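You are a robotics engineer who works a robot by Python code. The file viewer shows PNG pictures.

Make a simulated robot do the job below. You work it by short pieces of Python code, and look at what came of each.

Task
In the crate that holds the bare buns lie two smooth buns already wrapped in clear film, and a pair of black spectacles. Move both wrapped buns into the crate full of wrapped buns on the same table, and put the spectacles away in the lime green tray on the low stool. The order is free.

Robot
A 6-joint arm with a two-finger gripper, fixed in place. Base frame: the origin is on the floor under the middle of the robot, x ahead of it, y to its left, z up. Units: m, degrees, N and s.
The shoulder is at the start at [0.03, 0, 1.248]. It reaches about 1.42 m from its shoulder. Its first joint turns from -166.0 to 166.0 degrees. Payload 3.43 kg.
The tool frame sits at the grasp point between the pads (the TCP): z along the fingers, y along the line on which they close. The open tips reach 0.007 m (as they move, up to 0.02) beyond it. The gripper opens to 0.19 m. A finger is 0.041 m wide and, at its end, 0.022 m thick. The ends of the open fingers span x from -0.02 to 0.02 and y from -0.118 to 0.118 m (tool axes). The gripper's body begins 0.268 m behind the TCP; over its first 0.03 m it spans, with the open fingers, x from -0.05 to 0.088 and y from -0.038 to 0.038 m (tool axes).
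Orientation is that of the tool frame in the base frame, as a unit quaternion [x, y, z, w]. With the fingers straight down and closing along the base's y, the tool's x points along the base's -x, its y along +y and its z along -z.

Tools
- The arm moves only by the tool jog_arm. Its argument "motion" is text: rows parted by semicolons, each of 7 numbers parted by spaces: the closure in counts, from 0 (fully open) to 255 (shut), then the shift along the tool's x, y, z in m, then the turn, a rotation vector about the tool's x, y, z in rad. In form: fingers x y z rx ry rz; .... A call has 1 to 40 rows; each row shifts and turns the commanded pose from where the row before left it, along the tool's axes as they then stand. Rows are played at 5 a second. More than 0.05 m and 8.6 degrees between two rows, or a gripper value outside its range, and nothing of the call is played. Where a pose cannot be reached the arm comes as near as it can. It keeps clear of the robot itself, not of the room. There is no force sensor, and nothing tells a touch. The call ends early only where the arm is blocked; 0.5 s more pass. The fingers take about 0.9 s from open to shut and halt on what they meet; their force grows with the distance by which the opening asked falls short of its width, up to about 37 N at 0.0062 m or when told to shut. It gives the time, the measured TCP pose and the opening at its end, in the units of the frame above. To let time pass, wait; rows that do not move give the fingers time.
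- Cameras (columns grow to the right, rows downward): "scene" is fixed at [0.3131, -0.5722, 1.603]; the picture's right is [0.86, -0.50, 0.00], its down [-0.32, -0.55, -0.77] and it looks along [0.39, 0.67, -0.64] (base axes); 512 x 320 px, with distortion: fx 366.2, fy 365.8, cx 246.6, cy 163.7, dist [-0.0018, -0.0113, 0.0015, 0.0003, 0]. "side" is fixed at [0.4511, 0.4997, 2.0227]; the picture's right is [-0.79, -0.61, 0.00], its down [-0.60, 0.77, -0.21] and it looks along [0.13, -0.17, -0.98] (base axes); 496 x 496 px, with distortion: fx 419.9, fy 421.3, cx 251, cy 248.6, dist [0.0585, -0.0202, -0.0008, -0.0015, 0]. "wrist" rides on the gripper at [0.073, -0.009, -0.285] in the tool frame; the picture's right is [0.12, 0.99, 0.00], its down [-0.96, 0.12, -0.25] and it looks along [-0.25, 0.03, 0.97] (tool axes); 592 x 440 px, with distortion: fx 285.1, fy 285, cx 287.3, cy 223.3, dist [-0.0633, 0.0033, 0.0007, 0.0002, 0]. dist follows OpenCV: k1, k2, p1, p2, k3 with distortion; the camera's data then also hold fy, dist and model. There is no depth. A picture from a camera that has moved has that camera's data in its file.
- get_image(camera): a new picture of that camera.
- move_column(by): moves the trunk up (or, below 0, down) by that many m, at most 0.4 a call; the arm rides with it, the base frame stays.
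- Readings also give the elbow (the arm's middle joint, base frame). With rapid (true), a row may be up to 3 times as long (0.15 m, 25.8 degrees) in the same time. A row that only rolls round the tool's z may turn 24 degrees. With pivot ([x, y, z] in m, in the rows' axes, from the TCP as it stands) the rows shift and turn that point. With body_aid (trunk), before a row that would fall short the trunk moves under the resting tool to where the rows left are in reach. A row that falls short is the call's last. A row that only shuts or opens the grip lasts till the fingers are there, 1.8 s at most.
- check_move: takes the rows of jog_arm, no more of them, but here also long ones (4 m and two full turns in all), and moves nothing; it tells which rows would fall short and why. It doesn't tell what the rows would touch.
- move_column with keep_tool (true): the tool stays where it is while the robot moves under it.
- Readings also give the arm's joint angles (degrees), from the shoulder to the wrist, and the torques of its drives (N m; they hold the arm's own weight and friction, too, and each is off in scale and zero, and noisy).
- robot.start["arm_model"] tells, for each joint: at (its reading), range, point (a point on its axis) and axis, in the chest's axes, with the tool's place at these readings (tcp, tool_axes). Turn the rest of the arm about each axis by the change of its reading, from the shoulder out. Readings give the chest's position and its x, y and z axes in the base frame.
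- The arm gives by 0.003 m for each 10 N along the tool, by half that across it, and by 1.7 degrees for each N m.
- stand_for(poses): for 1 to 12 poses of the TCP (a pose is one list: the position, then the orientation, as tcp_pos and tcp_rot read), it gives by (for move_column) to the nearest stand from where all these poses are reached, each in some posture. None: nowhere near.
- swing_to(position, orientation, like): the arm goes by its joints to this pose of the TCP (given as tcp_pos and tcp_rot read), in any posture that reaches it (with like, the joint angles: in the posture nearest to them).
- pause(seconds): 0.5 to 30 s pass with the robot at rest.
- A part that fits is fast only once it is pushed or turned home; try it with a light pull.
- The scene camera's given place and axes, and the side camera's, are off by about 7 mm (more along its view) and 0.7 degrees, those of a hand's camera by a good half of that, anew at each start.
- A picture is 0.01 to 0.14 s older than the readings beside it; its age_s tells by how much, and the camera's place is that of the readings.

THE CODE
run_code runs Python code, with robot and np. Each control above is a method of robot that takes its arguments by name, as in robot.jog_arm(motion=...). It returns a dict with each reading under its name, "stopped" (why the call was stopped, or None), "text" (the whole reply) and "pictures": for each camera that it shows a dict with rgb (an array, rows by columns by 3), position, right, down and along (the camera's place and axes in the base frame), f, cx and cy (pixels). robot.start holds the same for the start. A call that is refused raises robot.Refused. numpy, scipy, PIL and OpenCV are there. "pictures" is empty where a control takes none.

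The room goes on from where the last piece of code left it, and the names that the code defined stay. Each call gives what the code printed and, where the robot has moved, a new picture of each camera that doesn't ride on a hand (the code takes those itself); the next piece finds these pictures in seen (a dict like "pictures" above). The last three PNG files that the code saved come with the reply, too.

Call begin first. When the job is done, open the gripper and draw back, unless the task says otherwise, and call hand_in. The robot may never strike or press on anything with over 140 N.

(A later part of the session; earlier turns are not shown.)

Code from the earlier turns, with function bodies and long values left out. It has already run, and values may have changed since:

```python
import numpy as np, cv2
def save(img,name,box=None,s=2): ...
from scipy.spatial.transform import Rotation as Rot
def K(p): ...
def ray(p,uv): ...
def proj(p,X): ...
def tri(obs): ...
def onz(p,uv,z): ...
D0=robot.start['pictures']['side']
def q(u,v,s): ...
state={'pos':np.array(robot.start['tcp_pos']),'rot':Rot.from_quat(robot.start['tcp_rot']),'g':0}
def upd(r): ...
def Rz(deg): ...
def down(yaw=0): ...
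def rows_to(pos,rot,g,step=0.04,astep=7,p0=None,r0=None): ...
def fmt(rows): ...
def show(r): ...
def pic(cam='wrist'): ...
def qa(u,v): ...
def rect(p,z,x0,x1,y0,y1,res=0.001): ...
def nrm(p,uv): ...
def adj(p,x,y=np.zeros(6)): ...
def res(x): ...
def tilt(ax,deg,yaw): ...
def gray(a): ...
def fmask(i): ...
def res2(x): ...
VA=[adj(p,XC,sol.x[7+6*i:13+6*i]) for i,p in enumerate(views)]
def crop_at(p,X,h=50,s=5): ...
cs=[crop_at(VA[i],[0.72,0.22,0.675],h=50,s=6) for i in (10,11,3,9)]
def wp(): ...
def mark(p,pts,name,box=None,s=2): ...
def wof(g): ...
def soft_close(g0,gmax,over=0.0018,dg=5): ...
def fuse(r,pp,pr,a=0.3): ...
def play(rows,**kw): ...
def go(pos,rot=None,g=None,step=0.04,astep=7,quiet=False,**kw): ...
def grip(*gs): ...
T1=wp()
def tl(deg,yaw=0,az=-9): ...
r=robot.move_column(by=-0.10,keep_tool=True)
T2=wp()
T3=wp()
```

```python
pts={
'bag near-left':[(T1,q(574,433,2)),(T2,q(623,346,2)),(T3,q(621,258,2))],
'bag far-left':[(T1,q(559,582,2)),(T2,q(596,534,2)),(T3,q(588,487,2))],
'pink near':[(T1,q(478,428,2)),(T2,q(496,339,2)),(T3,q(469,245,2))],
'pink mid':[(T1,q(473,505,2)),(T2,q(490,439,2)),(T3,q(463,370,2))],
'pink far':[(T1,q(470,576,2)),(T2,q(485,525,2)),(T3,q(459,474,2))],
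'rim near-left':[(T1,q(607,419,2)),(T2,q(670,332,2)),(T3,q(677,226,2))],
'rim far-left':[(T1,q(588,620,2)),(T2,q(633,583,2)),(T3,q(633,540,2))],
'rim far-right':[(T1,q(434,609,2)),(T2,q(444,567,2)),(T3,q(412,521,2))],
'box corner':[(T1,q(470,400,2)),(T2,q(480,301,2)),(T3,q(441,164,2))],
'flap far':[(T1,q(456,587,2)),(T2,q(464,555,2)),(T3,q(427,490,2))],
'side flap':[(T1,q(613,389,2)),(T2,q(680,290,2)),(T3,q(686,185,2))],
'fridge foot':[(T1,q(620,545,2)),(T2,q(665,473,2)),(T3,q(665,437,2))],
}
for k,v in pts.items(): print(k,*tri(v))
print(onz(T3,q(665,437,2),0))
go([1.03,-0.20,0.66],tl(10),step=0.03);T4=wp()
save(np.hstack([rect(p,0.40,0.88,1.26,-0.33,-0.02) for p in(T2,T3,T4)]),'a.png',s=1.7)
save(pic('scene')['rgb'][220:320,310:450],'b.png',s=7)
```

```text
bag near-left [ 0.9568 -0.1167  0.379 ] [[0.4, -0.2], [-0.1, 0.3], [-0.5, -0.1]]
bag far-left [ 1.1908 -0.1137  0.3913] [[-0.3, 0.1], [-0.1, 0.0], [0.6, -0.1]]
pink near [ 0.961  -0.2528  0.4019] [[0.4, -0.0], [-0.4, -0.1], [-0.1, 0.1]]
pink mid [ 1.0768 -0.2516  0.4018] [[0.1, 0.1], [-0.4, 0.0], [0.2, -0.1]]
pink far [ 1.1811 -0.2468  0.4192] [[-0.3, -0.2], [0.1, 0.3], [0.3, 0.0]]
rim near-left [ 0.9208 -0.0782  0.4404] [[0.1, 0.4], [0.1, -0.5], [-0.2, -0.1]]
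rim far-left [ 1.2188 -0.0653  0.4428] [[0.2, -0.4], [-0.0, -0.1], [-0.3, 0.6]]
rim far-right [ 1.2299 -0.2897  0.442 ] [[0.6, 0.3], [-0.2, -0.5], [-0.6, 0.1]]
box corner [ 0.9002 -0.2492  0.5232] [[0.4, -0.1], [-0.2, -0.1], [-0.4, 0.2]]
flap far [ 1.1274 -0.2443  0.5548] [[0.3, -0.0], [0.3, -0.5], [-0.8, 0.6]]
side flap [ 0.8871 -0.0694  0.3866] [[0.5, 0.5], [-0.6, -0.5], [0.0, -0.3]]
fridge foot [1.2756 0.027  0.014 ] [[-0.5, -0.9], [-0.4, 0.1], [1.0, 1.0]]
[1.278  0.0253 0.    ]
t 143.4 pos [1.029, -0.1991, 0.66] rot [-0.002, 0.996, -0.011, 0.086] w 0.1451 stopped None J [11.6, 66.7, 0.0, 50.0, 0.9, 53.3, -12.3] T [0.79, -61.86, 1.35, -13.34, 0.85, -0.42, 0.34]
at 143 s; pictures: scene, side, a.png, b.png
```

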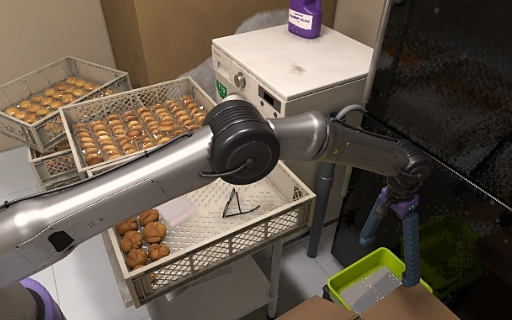

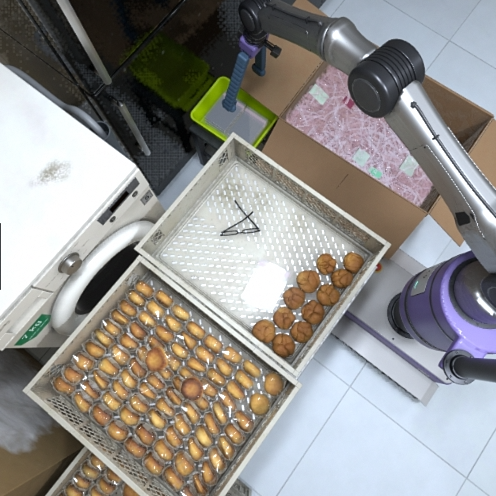

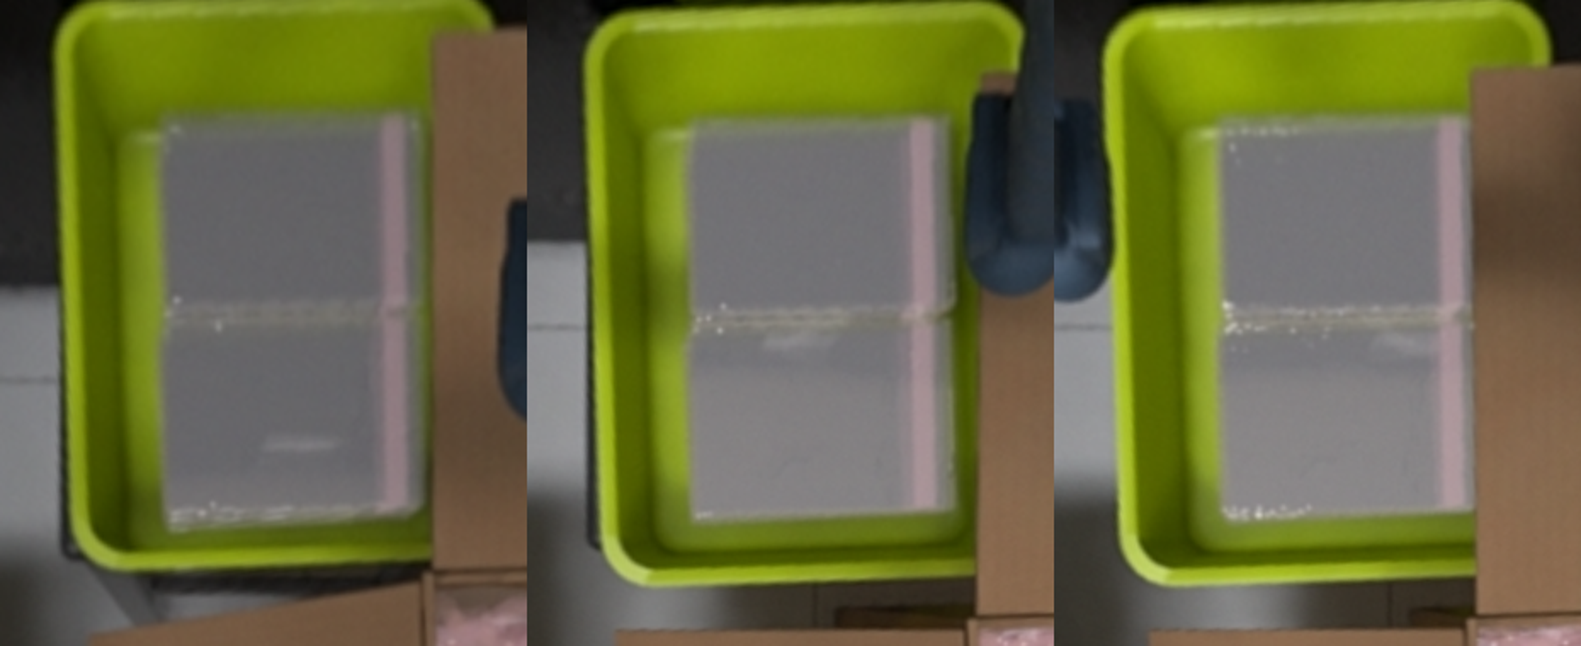

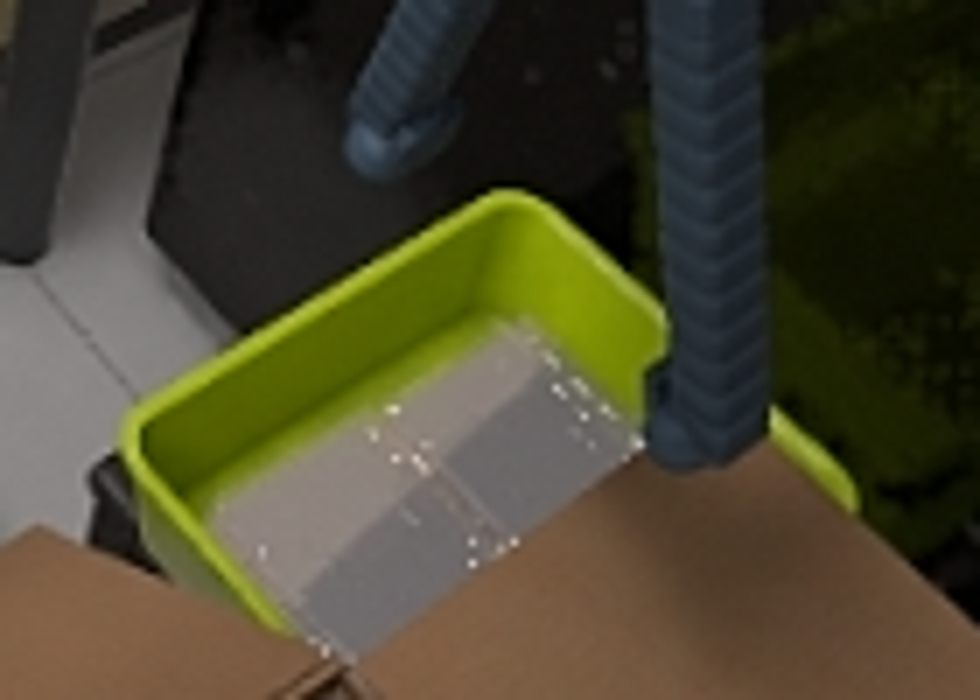

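```python
go([1.03,-0.155,0.64],tl(15),g=150,step=0.03)
go([1.06,-0.155,0.51],tl(15),step=0.02);T5=wp()
go([1.04,-0.15,0.52],tl(35),step=0.02,astep=5);T6=wp()
go([1.05,-0.135,0.52],Rot.from_euler('x',-15,degrees=True)*tl(18),step=0.02,astep=5);T7=wp()
go([1.06,-0.155,0.53],tl(18),step=0.02,astep=5)
save(T5['rgb'],'a.png',box=(150,70,430,330),s=4);save(T6['rgb'],'b.png',box=(150,70,430,330),s=4);save(T7['rgb'],'c.png',box=(150,70,430,330),s=4)
```

```text
t 144.2 pos [1.0298, -0.1537, 0.6404] rot [0.0, 0.991, -0.022, 0.13] w 0.0782 stopped None J [8.7, 62.8, 0.0, 63.5, -0.4, 38.5, -8.3] T [0.78, -60.31, 0.38, -10.7, 0.49, -0.52, 0.52]
t 146.1 pos [1.0606, -0.1554, 0.5104] rot [0.0, 0.991, -0.02, 0.129] w 0.0782 stopped None J [8.6, 75.8, 0.0, 51.3, -0.3, 37.9, -8.3] T [0.52, -62.34, 1.85, -10.5, 0.49, -0.23, 0.37]
t 147.5 pos [1.0392, -0.1526, 0.5196] rot [-0.002, 0.953, -0.046, 0.299] w 0.0782 stopped None J [8.4, 67.0, 0.0, 85.6, 1.8, -7.9, -10.4] T [-0.66, -58.15, 1.64, -7.81, 0.85, -1.14, 0.24]
t 148.7 pos [1.0415, -0.1495, 0.5199] rot [-0.005, 0.959, -0.064, 0.277] w 0.0782 stopped None J [7.2, 67.1, 0.0, 83.0, 44.5, -4.2, -53.1] T [0.92, -58.37, 1.6, -8.31, 0.53, -0.86, 0.36]
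t 149.3 pos [1.0416, -0.1498, 0.5197] rot [-0.004, 0.96, -0.06, 0.274] w 0.0782 stopped None J [7.3, 67.1, 0.0, 82.7, 47.5, -3.6, -56.1] T [1.08, -57.75, 0.72, -9.07, 0.63, -0.58, 0.3]
at 149 s; pictures: scene, side, a.png, b.png, c.png
```

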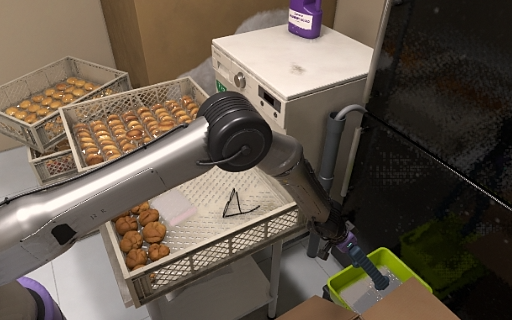

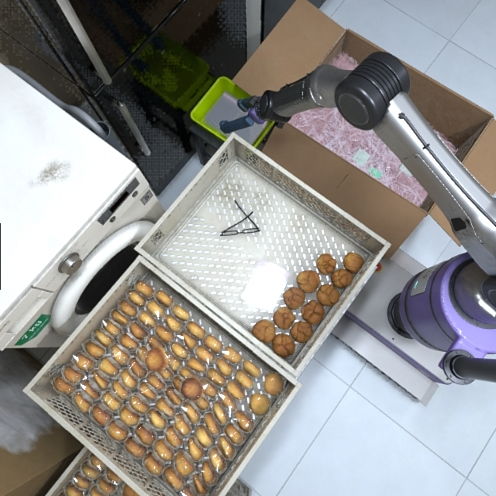

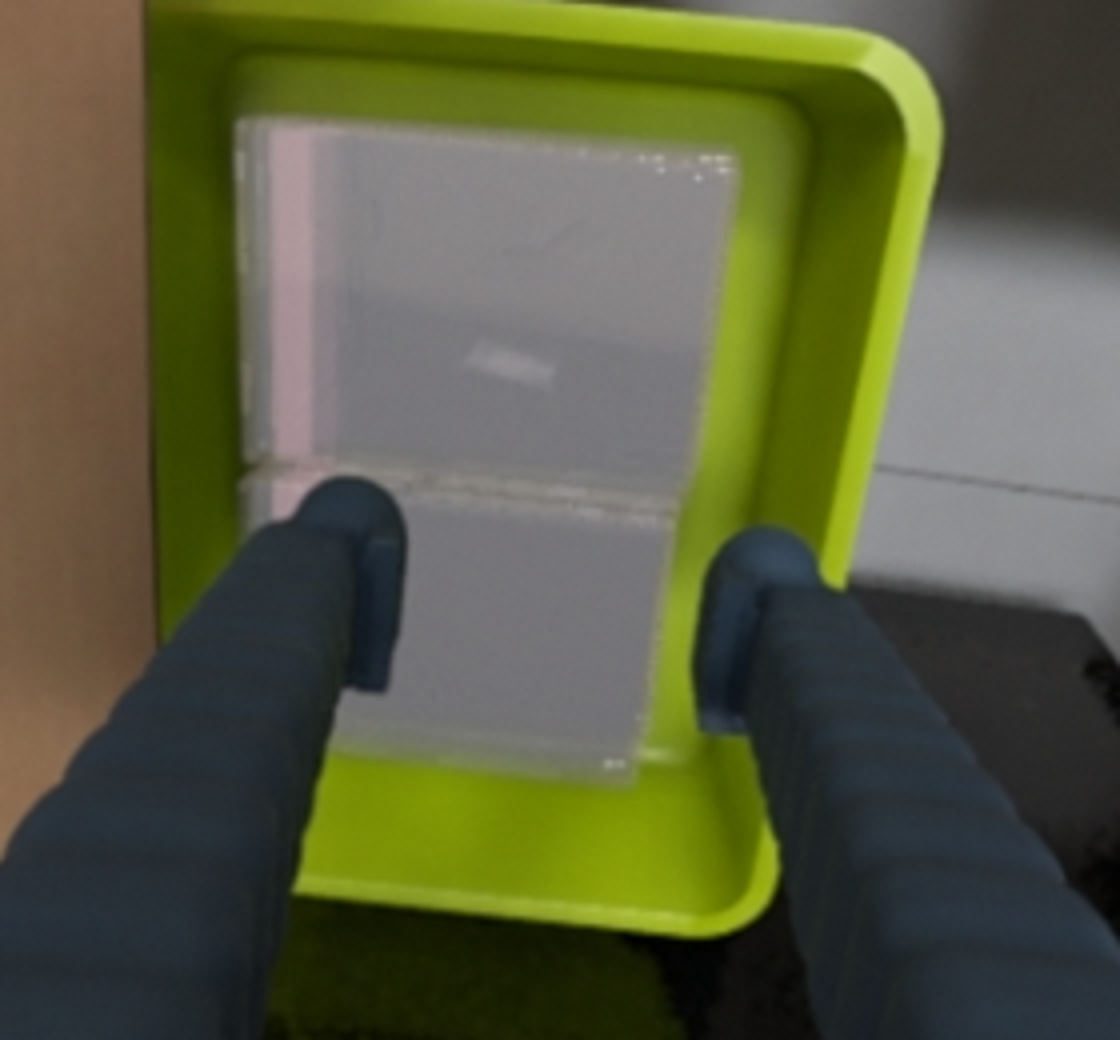

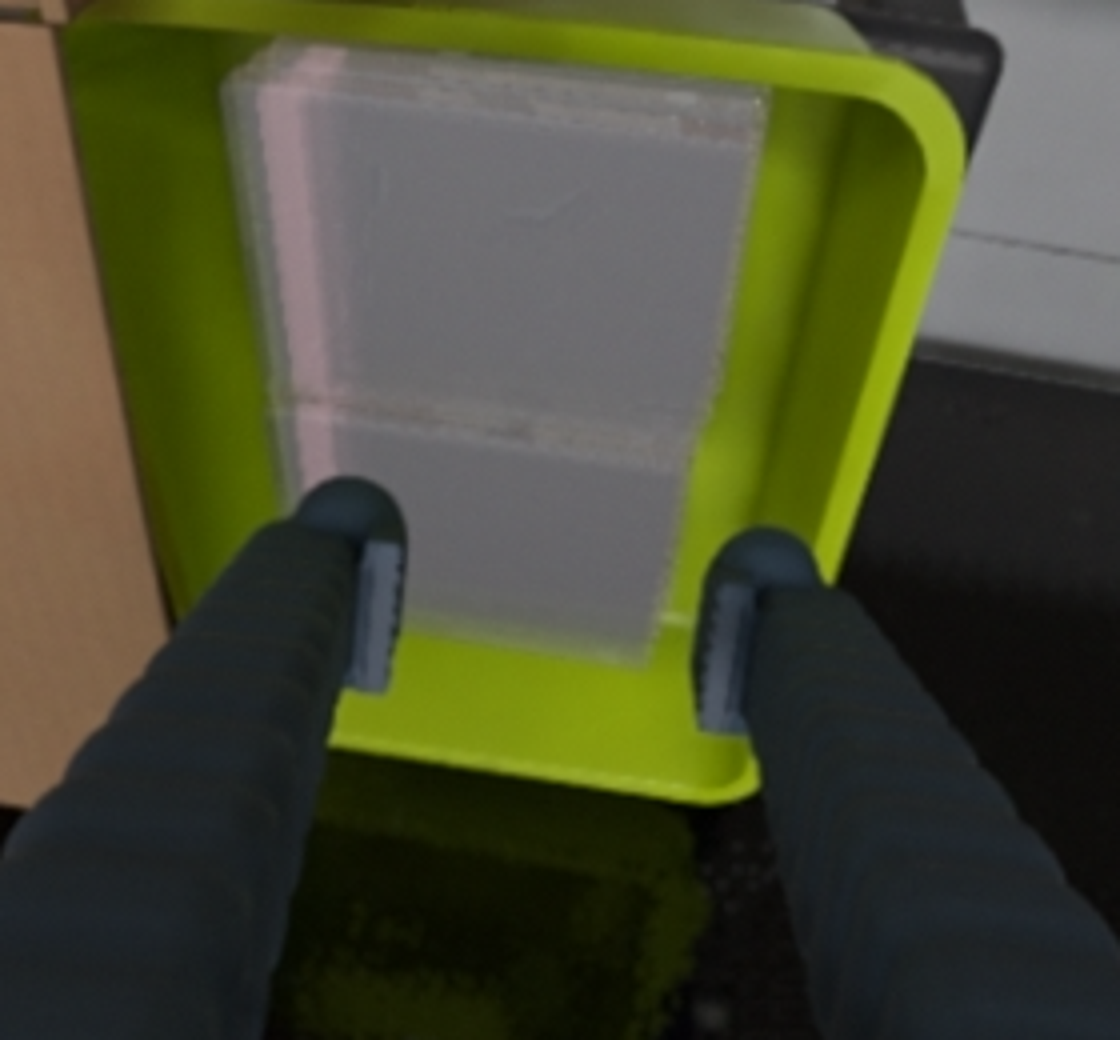

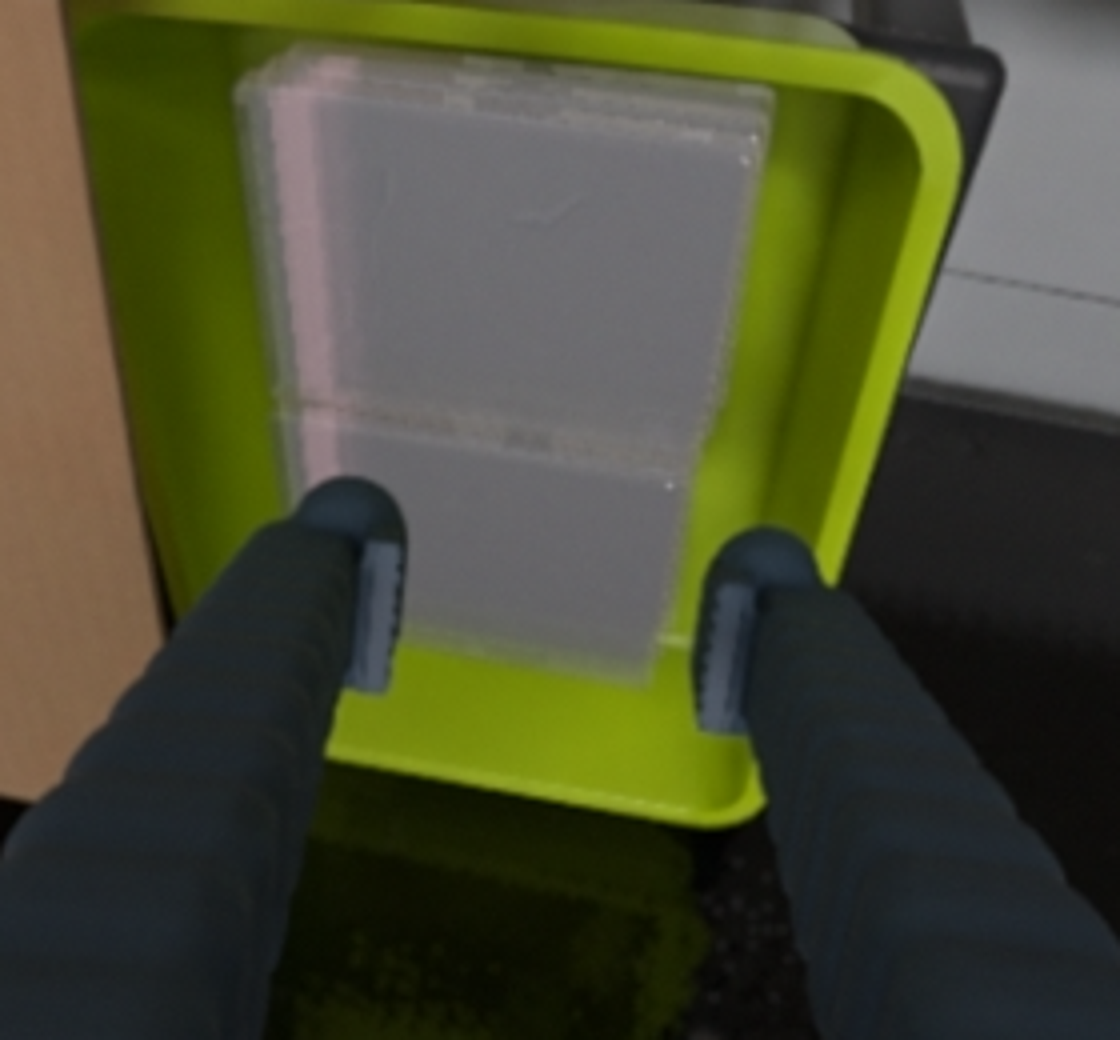

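```python
print(state['r']['text'])
def qb(u,v): 
    a=q(u,v,4);return (a[0]+150,a[1]+70)
pts={
'wrinkle':[(T5,qb(548,246)),(T6,qb(543,212)),(T7,qb(543,217))],
'far-left top':[(T5,qb(634,786)),(T6,qb(648,666)),(T7,qb(650,687))],
'near-right top':[(T5,qb(236,122)),(T6,qb(223,85)),(T7,qb(236,90))],
'near-left top':[(T5,qb(737,165)),(T6,qb(755,142)),(T7,qb(757,147))],
'near-left bottom':[(T5,qb(735,150)),(T6,qb(768,88)),(T7,qb(773,90))],
'rim':[(T5,qb(915,62)),(T6,qb(940,88)),(T7,qb(937,87))],
}
for k,v in pts.items(): print(k,*tri(v))
rows=rows_to([1.04,-0.152,0.52],tl(35),150,0.01,1.0)
print(len(rows));print(robot.check_move(motion=fmt(rows))['text'])
```

```text
t: 149.3
tcp_pos: [1.0416, -0.1498, 0.5197]
tcp_rot: [-0.004, 0.96, -0.06, 0.274]
grip_width: 0.0782
joint angles: [7.3, 67.1, 0.0, 82.7, 47.5, -3.6, -56.1]
joint torques: [1.08, -57.75, 0.72, -9.07, 0.63, -0.58, 0.3]
elbow: [0.5684, -0.0699, 1.2213]
out of reach, approached as far as the arm can: row 1 (row 1: the arm can't take that pose from this posture; short by 0.005 m and 3.0 degrees)
joints allow a turn about the tool's z of: [260.0, -120.0]
trunk travel left (down, up): [-0.018, 0.422]
chest position: [0.0006, -0.0002, 1.0386]
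chest axes: [[1.0, 0.0, -0.0012], [0.0, 1.0, 0.0001], [0.0012, -0.0001, 1.0]]
wrinkle [ 0.9858 -0.1731  0.4159] [[-2.4, -1.0], [0.5, 1.0], [2.0, 0.0]]
far-left top [ 1.1863 -0.1146  0.4113] [[-0.5, -0.1], [0.1, 0.7], [0.4, -0.5]]
near-right top [ 0.9621 -0.2672  0.4139] [[-0.3, -0.0], [-0.2, 0.9], [0.5, -0.8]]
near-left top [ 0.9565 -0.1182  0.4126] [[-0.5, -0.1], [0.0, 0.4], [0.5, -0.2]]
near-left bottom [ 0.9559 -0.1158  0.375 ] [[-0.3, -0.3], [-0.0, -0.7], [0.3, 1.0]]
rim [ 0.9219 -0.0813  0.445 ] [[-1.0, -0.2], [0.3, 0.6], [0.8, -0.2]]
4
every row is in reach
at 149 s; pictures: scene, side
```

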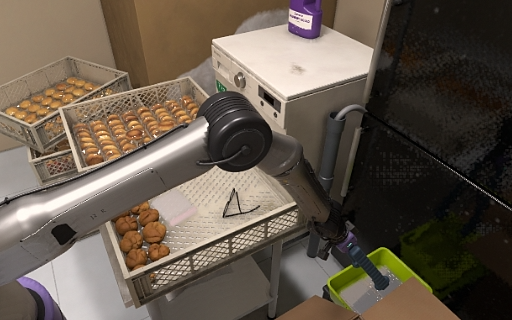

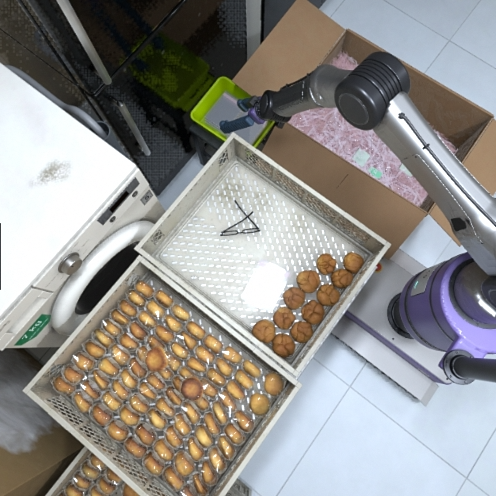

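```python
az=np.degrees(np.arctan2(-0.152,1.04-0.03))
go([1.04,-0.152,0.52],tl(36,az=az),step=0.01,astep=1)
rows=rows_to([1.04,-0.152,0.53],tl(15,az=az),150,0.01,3)
print(robot.check_move(motion=fmt(rows))['text'])
go([1.04,-0.152,0.53],tl(15,az=az),step=0.01,astep=3)
print(state['r']['text'])
```

```text
t 150.6 pos [1.041, -0.1523, 0.5211] rot [0.0, 0.951, -0.047, 0.306] w 0.0782 stopped None J [8.5, 67.0, 0.0, 86.0, 0.6, -9.0, -9.2] T [0.05, -58.6, 1.7, -7.33, 0.79, -1.0, 0.08]
every row is in reach
t 152.6 pos [1.0398, -0.1507, 0.53] rot [-0.001, 0.991, -0.02, 0.13] w 0.0782 stopped None J [8.5, 71.6, 0.0, 58.8, -0.1, 34.4, -8.6] T [0.24, -61.53, 0.41, -11.75, 0.47, -0.23, 0.25]
t: 152.6
tcp_pos: [1.0398, -0.1507, 0.53]
tcp_rot: [-0.001, 0.991, -0.02, 0.13]
grip_width: 0.0782
joint angles: [8.5, 71.6, 0.0, 58.8, -0.1, 34.4, -8.6]
joint torques: [0.24, -61.53, 0.41, -11.75, 0.47, -0.23, 0.25]
elbow: [0.5778, -0.0808, 1.1758]
joints allow a turn about the tool's z of: [180.0, -160.0]
trunk travel left (down, up): [-0.018, 0.422]
chest position: [0.0005, -0.0001, 1.0386]
chest axes: [[1.0, 0.0, -0.0012], [0.0, 1.0, 0.0], [0.0012, 0.0, 1.0]]
at 153 s; pictures: scene, side
```

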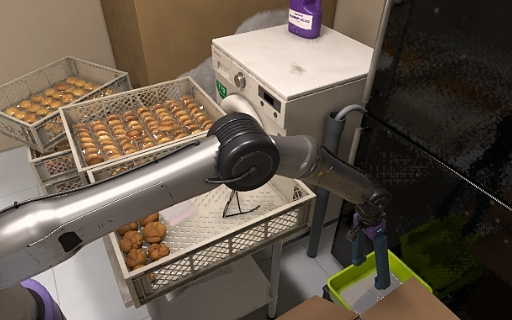

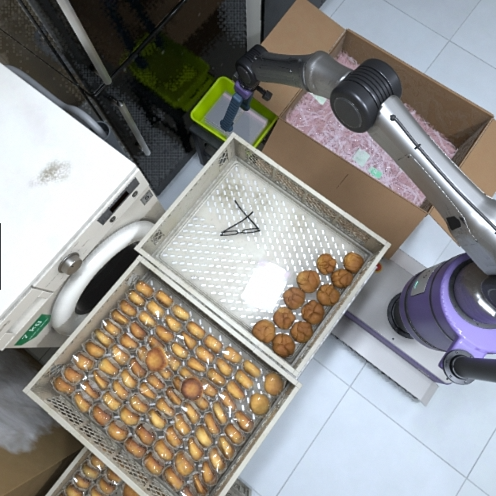

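```python
def lean(psi,d=9): return Rz(psi)*tl(d,az=0)
for x in (1.0,1.03,1.05):
    rows=rows_to([x,-0.14,0.44],lean(0),150);print(x,robot.check_move(motion=fmt(rows))['text'])
go([1.02,-0.152,0.66],tl(12),step=0.03)
go([0.86,-0.14,0.90],lean(0))
go([0.70,0.24,0.88],lean(45),g=100)
go([0.70,0.24,0.77],lean(45),step=0.025);G1=wp()
go([0.67,0.27,0.76],lean(45),step=0.025);G2=wp()
go([0.725,0.215,0.76],lean(45),step=0.025);G3=wp()
for n,p in zip('abc',(G1,G2,G3)): save(p['rgb'],n+'.png',box=(180,110,420,300),s=5)
```

```text
1.0 every row is in reach
1.03 every row is in reach
1.05 every row is in reach
t 154.0 pos [1.0191, -0.1532, 0.6583] rot [-0.001, 0.994, -0.019, 0.104] w 0.0782 stopped None J [8.7, 62.6, 0.0, 60.2, -0.4, 45.0, -8.6] T [0.09, -61.42, 0.87, -11.48, 0.54, -0.38, 0.46]
t 156.0 pos [0.8587, -0.1402, 0.8992] rot [0.001, 0.997, 0.0, 0.083] w 0.0782 stopped None J [10.4, 35.9, 0.0, 82.4, 2.1, 52.2, -11.5] T [-0.15, -48.85, 1.43, -10.47, 0.6, -0.62, 0.32]
t 158.6 pos [0.6995, 0.2399, 0.8804] rot [-0.382, 0.921, 0.026, 0.074] w 0.1162 stopped None J [-17.7, 26.1, 0.0, 103.7, 5.5, 42.0, -31.2] T [-0.78, -39.3, 1.13, -10.2, 0.4, -0.3, 0.68]
t 160.0 pos [0.6988, 0.24, 0.7701] rot [-0.382, 0.921, 0.032, 0.071] w 0.1162 stopped None J [-17.2, 33.4, 0.0, 108.4, 8.4, 30.6, -34.8] T [-1.69, -41.9, 1.77, -9.77, 0.5, -0.17, 0.3]
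t 160.8 pos [0.6688, 0.2695, 0.7605] rot [-0.382, 0.921, 0.029, 0.072] w 0.1162 stopped None J [-20.8, 32.7, 0.0, 111.6, 7.6, 27.7, -30.6] T [-0.78, -40.94, 0.32, -8.7, 0.52, -0.13, 0.5]
t 162.0 pos [0.7251, 0.2168, 0.7603] rot [-0.382, 0.921, 0.033, 0.07] w 0.1162 stopped None J [-14.6, 35.5, 0.0, 105.5, 9.2, 31.8, -38.0] T [0.76, -43.35, 1.68, -9.41, 0.92, -0.09, 0.44]
at 162 s; pictures: scene, side, a.png, b.png, c.png
```

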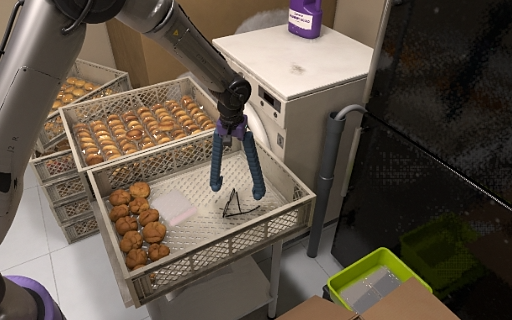

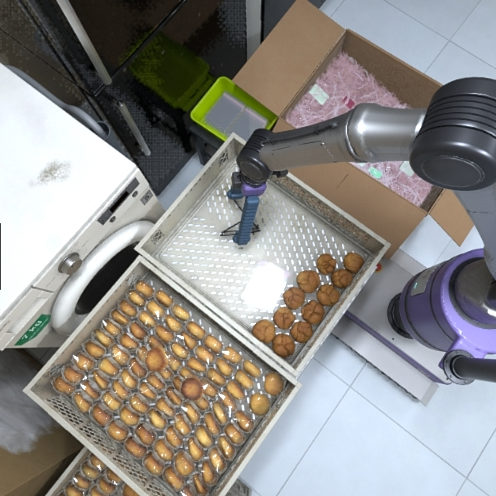

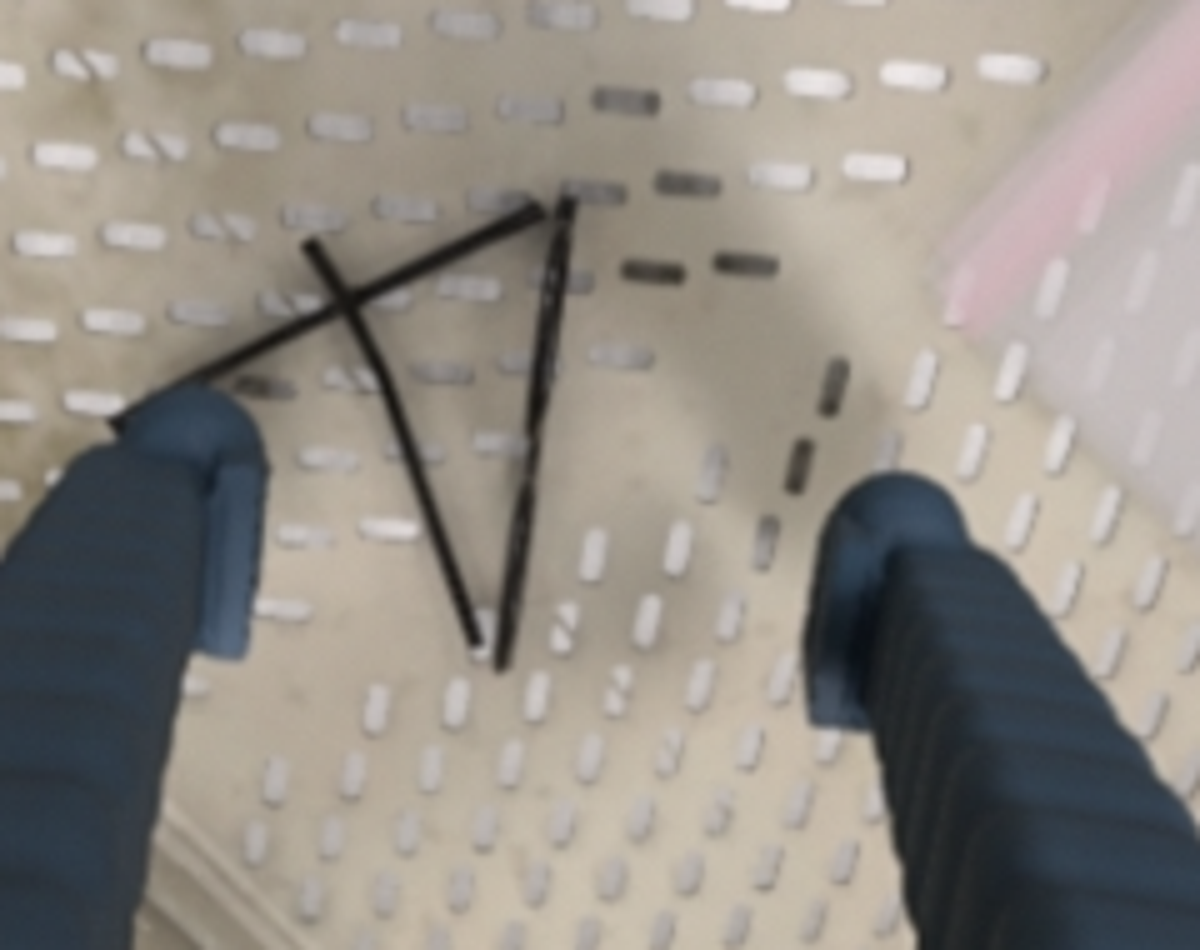

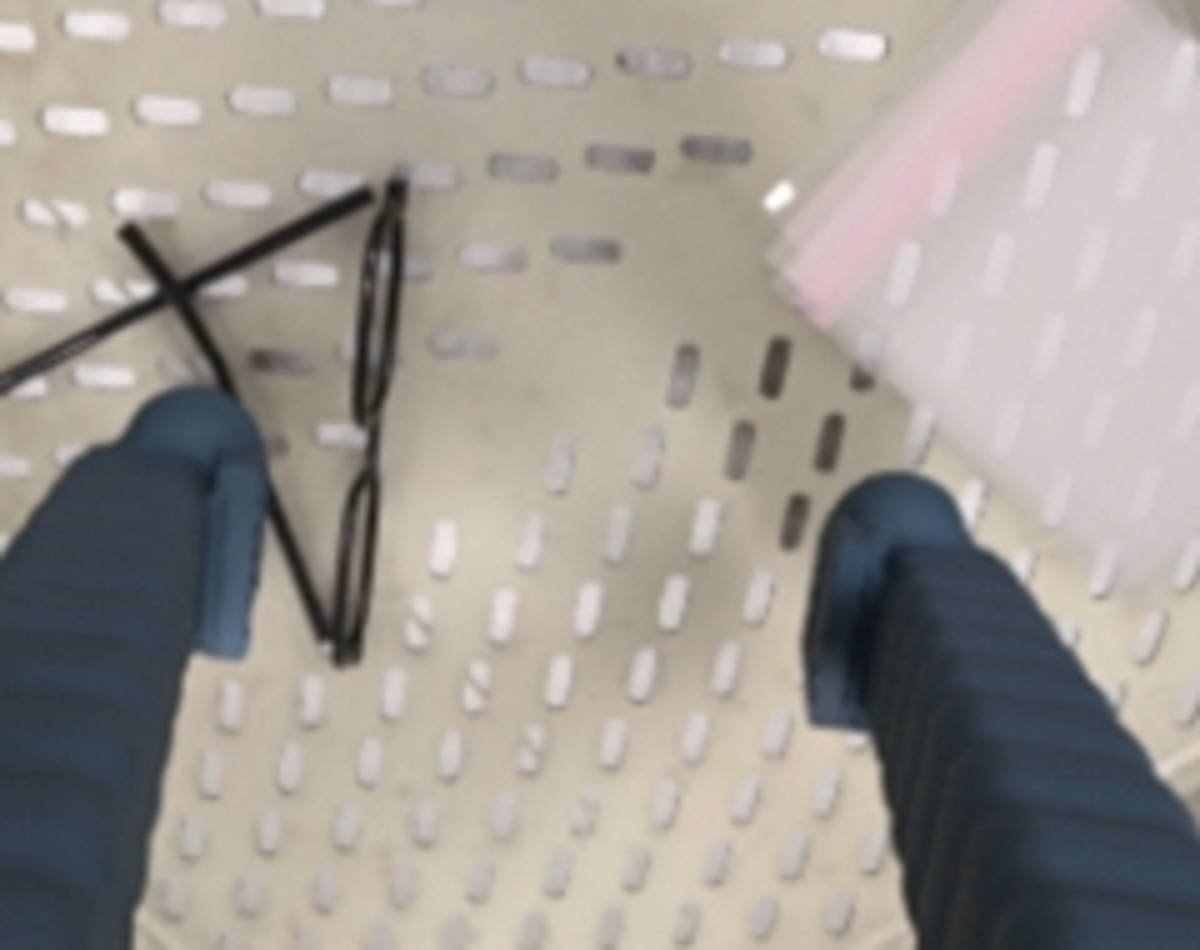

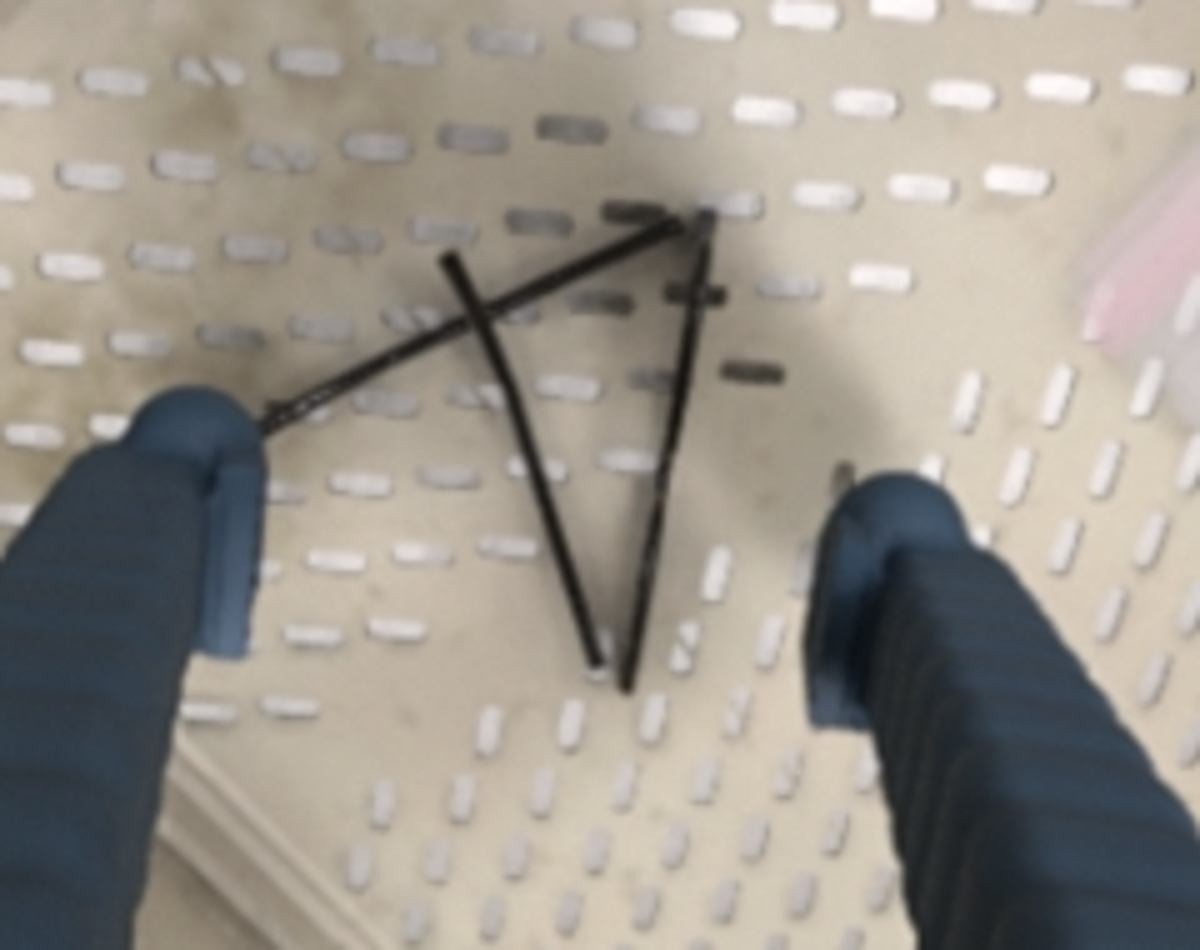

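```python
def qc(u,v): 
    a=q(u,v,5);return (a[0]+180,a[1]+110)
def qd(u,v,i):
    a=q(u,v,6);o=cs[i][1];return (a[0]+o[0],a[1]+o[1])
A10,A11,A3,A9=VA[10],VA[11],VA[3],VA[9]
pts={
'end1':[(G1,qc(567,203)),(G2,qc(397,184)),(G3,qc(706,214)),(A10,qd(263,80,0)),(A11,qd(258,85,1)),(A3,qd(220,115,2)),(A9,qd(533,252,3))],
'end2':[(G1,qc(501,665)),(G3,qc(627,685)),(A10,qd(485,452,0)),(A11,qd(493,388,1)),(A3,qd(490,397,2)),(A9,qd(186,523,3))],
'bridge':[(G1,qc(531,460)),(G2,qc(373,447)),(G3,qc(664,478)),(A10,qd(364,262,0)),(A3,qd(346,263,2))],
't1 root':[(G1,qc(538,209)),(G2,qc(367,194)),(G3,qc(677,224)),(A11,qd(242,110,1)),(A9,qd(510,235,3))],
't2 root':[(G1,qc(476,641)),(G2,qc(324,636)),(G3,qc(597,661)),(A11,qd(452,397,1)),(A9,qd(181,485,3))],
't2 bend':[(G1,qc(380,370)),(G2,qc(213,355)),(G3,qc(508,385))],
't2 tip':[(G1,qc(311,245)),(G2,qc(128,231)),(G3,qc(449,259)),(A10,qd(125,238,0)),(A11,qd(160,283,1)),(A3,qd(106,271,2))],
't1 tip':[(G1,qc(114,424)),(A10,qd(121,458,0)),(A11,qd(141,523,1)),(A3,qd(155,460,2)),(A9,qd(72,97,3))],
}
SP={}
for k,v in pts.items(): 
    SP[k],e=tri(v);print(k,SP[k],e)
C=(SP['end1']+SP['end2'])/2;u=SP['end2']-SP['end1'];u[2]=0;print(np.linalg.norm(u));u/=np.linalg.norm(u);n=np.array([u[1],-u[0],0])
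print(C,np.degrees(np.arctan2(u[1],u[0])))
for k in SP: print(k,np.round([(SP[k]-C)@u,(SP[k]-C)@n,SP[k][2]],4))
def vplane(p,off=0):
    us=np.arange(-.08,.08,.00025);zs=np.arange(.72,.655,-.00025)
    Uu,Zz=np.meshgrid(us,zs)
    P=C[None]*[1,1,0]+Uu.ravel()[:,None]*u+off*n+Zz.ravel()[:,None]*np.array([0,0,1.])
    uv=proj(p,P).reshape(*Uu.shape,2).astype(np.float32)
    return cv2.remap(p['rgb'],uv[...,0],uv[...,1],cv2.INTER_CUBIC)
save(np.vstack([vplane(A3),vplane(A10),vplane(T1)]),'a.png',s=1.5)
```

```text
end1 [0.6565 0.1962 0.6761] [[0.5, -0.5], [1.6, -0.1], [-0.4, 0.8], [-0.2, 0.2], [-0.4, 0.4], [-0.1, 0.3], [0.1, -0.4]]
end2 [0.748  0.2888 0.6791] [[2.1, -0.3], [0.4, 0.4], [-0.5, 0.9], [-1.8, -0.2], [-0.4, 1.0], [0.4, 0.7]]
bridge [0.7034 0.243  0.6819] [[1.0, -1.1], [1.4, -0.5], [-0.2, -0.5], [-0.4, 1.2], [-0.1, 0.9]]
t1 root [0.6636 0.1925 0.6781] [[-0.0, -0.3], [1.1, -0.7], [-0.9, 0.1], [0.4, 0.4], [-0.1, -0.0]]
t2 root [0.7498 0.2749 0.6835] [[-0.1, -0.4], [0.5, -0.5], [-0.5, 0.3], [0.3, 0.1], [-0.2, 0.2]]
t2 bend [0.7194 0.1983 0.6879] [[-0.1, -0.5], [0.1, 0.0], [0.1, 0.5]]
t2 tip [0.7106 0.1638 0.6938] [[0.3, -0.3], [1.8, -0.6], [-0.4, 0.5], [-0.5, 0.3], [-0.3, 0.5], [0.1, 0.1]]
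t1 tip [0.7827 0.1675 0.6884] [[0.9, -0.3], [-0.5, 0.4], [-0.3, -0.0], [0.2, 0.2], [0.2, 0.2]]
0.1301507644779116
[0.7023 0.2425 0.6776] 45.33438365028343
end1 [-0.0651 -0.      0.6761]
end2 [ 0.0651 -0.      0.6791]
bridge [0.0011 0.0005 0.6819]
t1 root [-0.0628  0.0077  0.6781]
t2 root [0.0564 0.011  0.6835]
t2 bend [-0.0194  0.0433  0.6879]
t2 tip [-0.0501  0.0613  0.6938]
t1 tip [0.0032 0.1099 0.6884]
at 162 s; pictures: a.png
```

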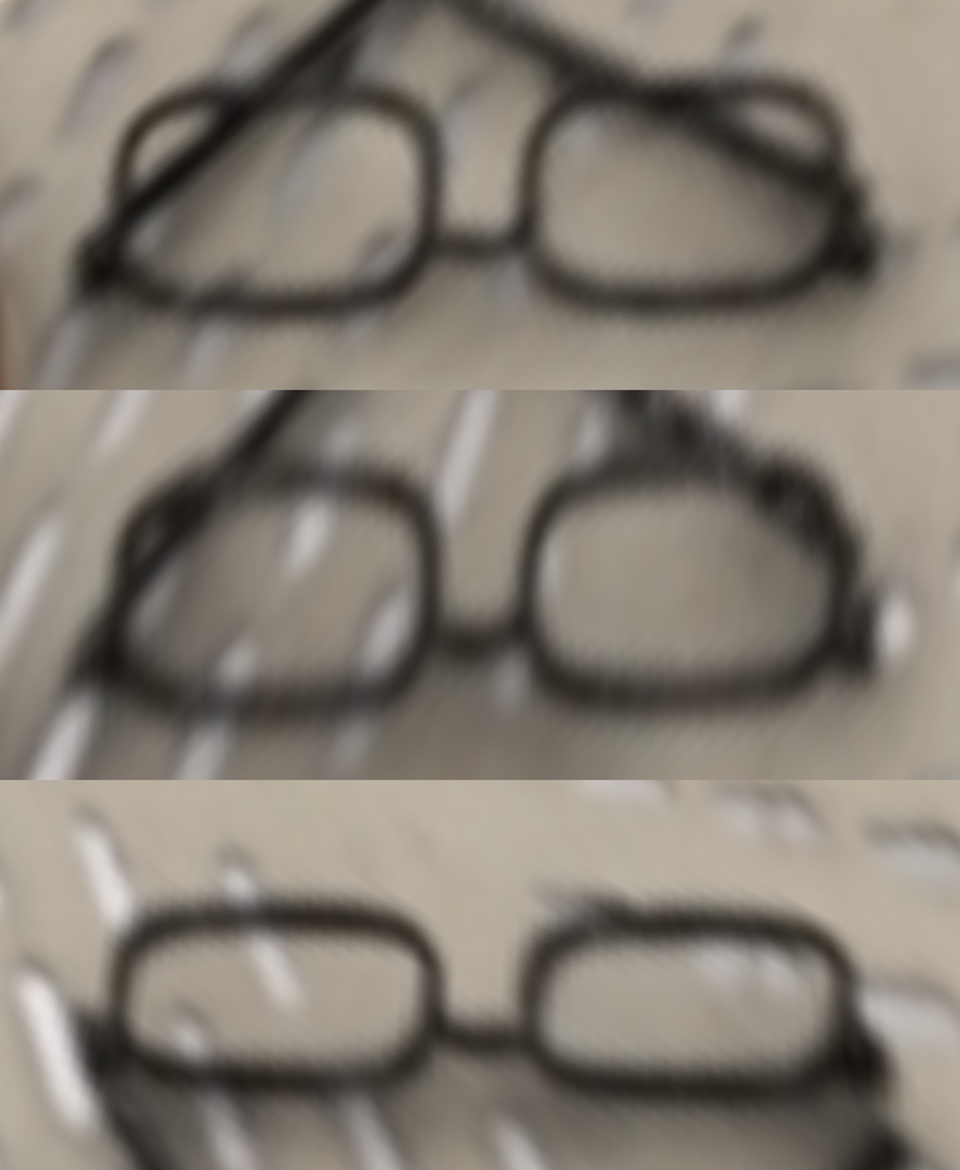

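```python
PSI=45.3;RG=lean(PSI)
def sp(uu,nn,z): return np.r_[(C+uu*u+nn*n)[:2],z]
go(sp(-0.02,0.002,0.76),RG,g=231,step=0.02)
go(sp(-0.02,0.002,0.74),RG,step=0.01)
go(sp(-0.02,0.002,0.728),RG,step=0.006)
p=wp()
mark(p,[sp(-0.02,0.003,0.701),sp(-0.02,0,0.68),SP['end1'],SP['end2'],state['pos']],'a.png',box=(220,140,350,290),s=7)
save(pic('scene')['rgb'][170:240,200:280],'b.png',s=10)
print(state['pos'],sp(-0.02,0.002,0.728))
```

```text
t 162.8 pos [0.6893, 0.2268, 0.7597] rot [-0.385, 0.919, 0.031, 0.074] w 0.0169 stopped None J [-16.4, 33.1, 0.0, 111.2, 9.3, 27.9, -37.0] T [-0.24, -41.32, 1.71, -8.42, 0.59, -0.42, 0.57]
t 163.5 pos [0.6905, 0.2278, 0.7395] rot [-0.386, 0.919, 0.032, 0.071] w 0.0176 stopped None J [-16.4, 34.8, 0.0, 111.3, 10.2, 26.5, -38.0] T [0.67, -43.64, 2.06, -7.49, 0.84, -0.29, 0.47]
t 164.3 pos [0.6884, 0.2268, 0.729] rot [-0.381, 0.921, 0.031, 0.072] w 0.0176 stopped None J [-16.4, 35.6, 0.0, 111.7, 10.5, 25.1, -37.9] T [0.44, -43.77, 0.67, -7.74, 0.72, -0.24, 0.47]
[0.6893 0.2269 0.7283] [0.6896 0.2269 0.728 ]
at 164 s; pictures: scene, side, a.png, b.png
```

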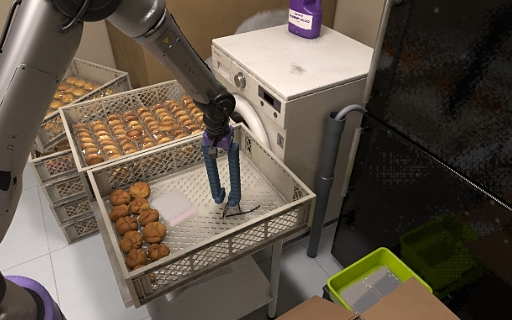

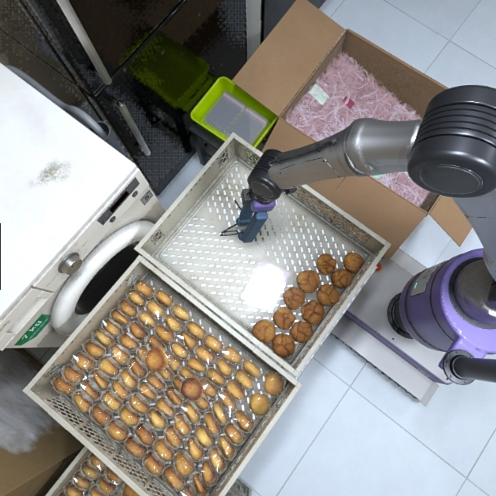

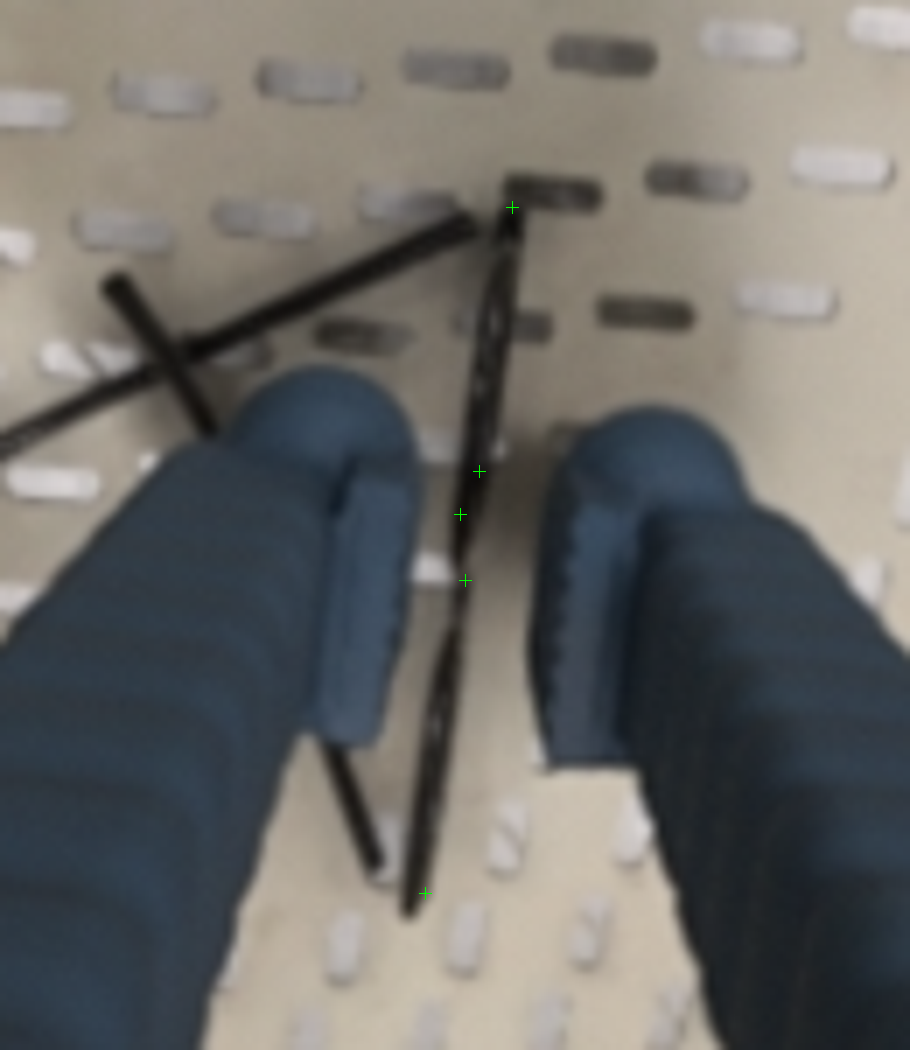

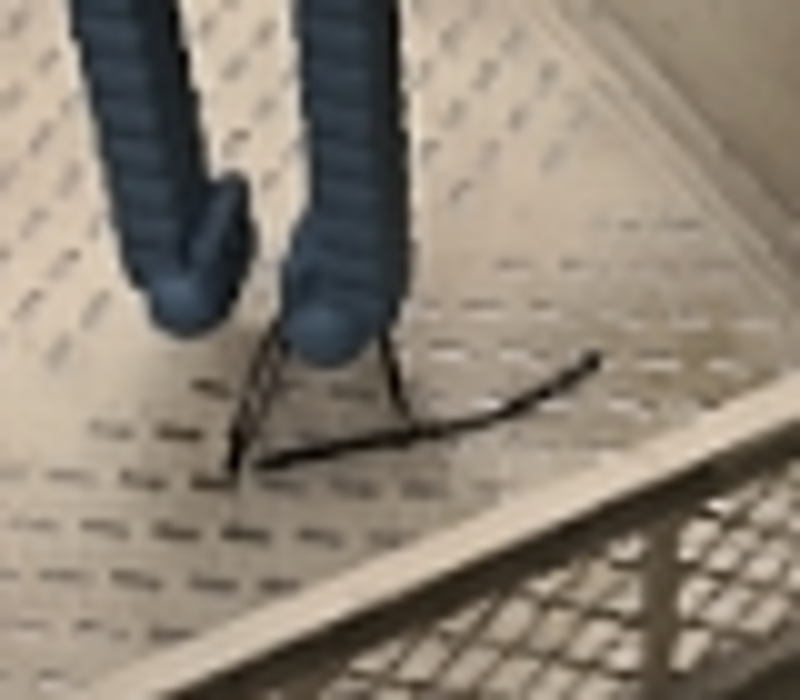

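```python
PSI=44.8;RG=lean(PSI)
ims=[];sc=[]
for z in (0.711,0.696):
    go(sp(-0.02,0.0026,z),RG,step=0.004)
    ims.append(pic()['rgb'][140:290,220:350]);sc.append(pic('scene')['rgb'][170:240,200:280])
save(np.hstack(ims),'a.png',s=6);save(np.hstack(sc),'b.png',s=9)
```

```text
t 165.6 pos [0.6911, 0.2265, 0.7105] rot [-0.381, 0.921, 0.031, 0.072] w 0.0176 stopped None J [-16.3, 37.1, 0.0, 111.8, 11.2, 23.6, -38.7] T [-0.2, -44.38, -0.7, -6.79, 0.6, -0.28, 0.38]
t 166.7 pos [0.6904, 0.2292, 0.6949] rot [-0.381, 0.921, 0.031, 0.072] w 0.0176 stopped None J [-16.4, 38.4, 0.0, 112.1, 11.9, 22.1, -39.3] T [1.03, -45.64, 1.0, -7.13, 0.71, -0.07, 0.31]
at 167 s; pictures: scene, side, a.png, b.png
```

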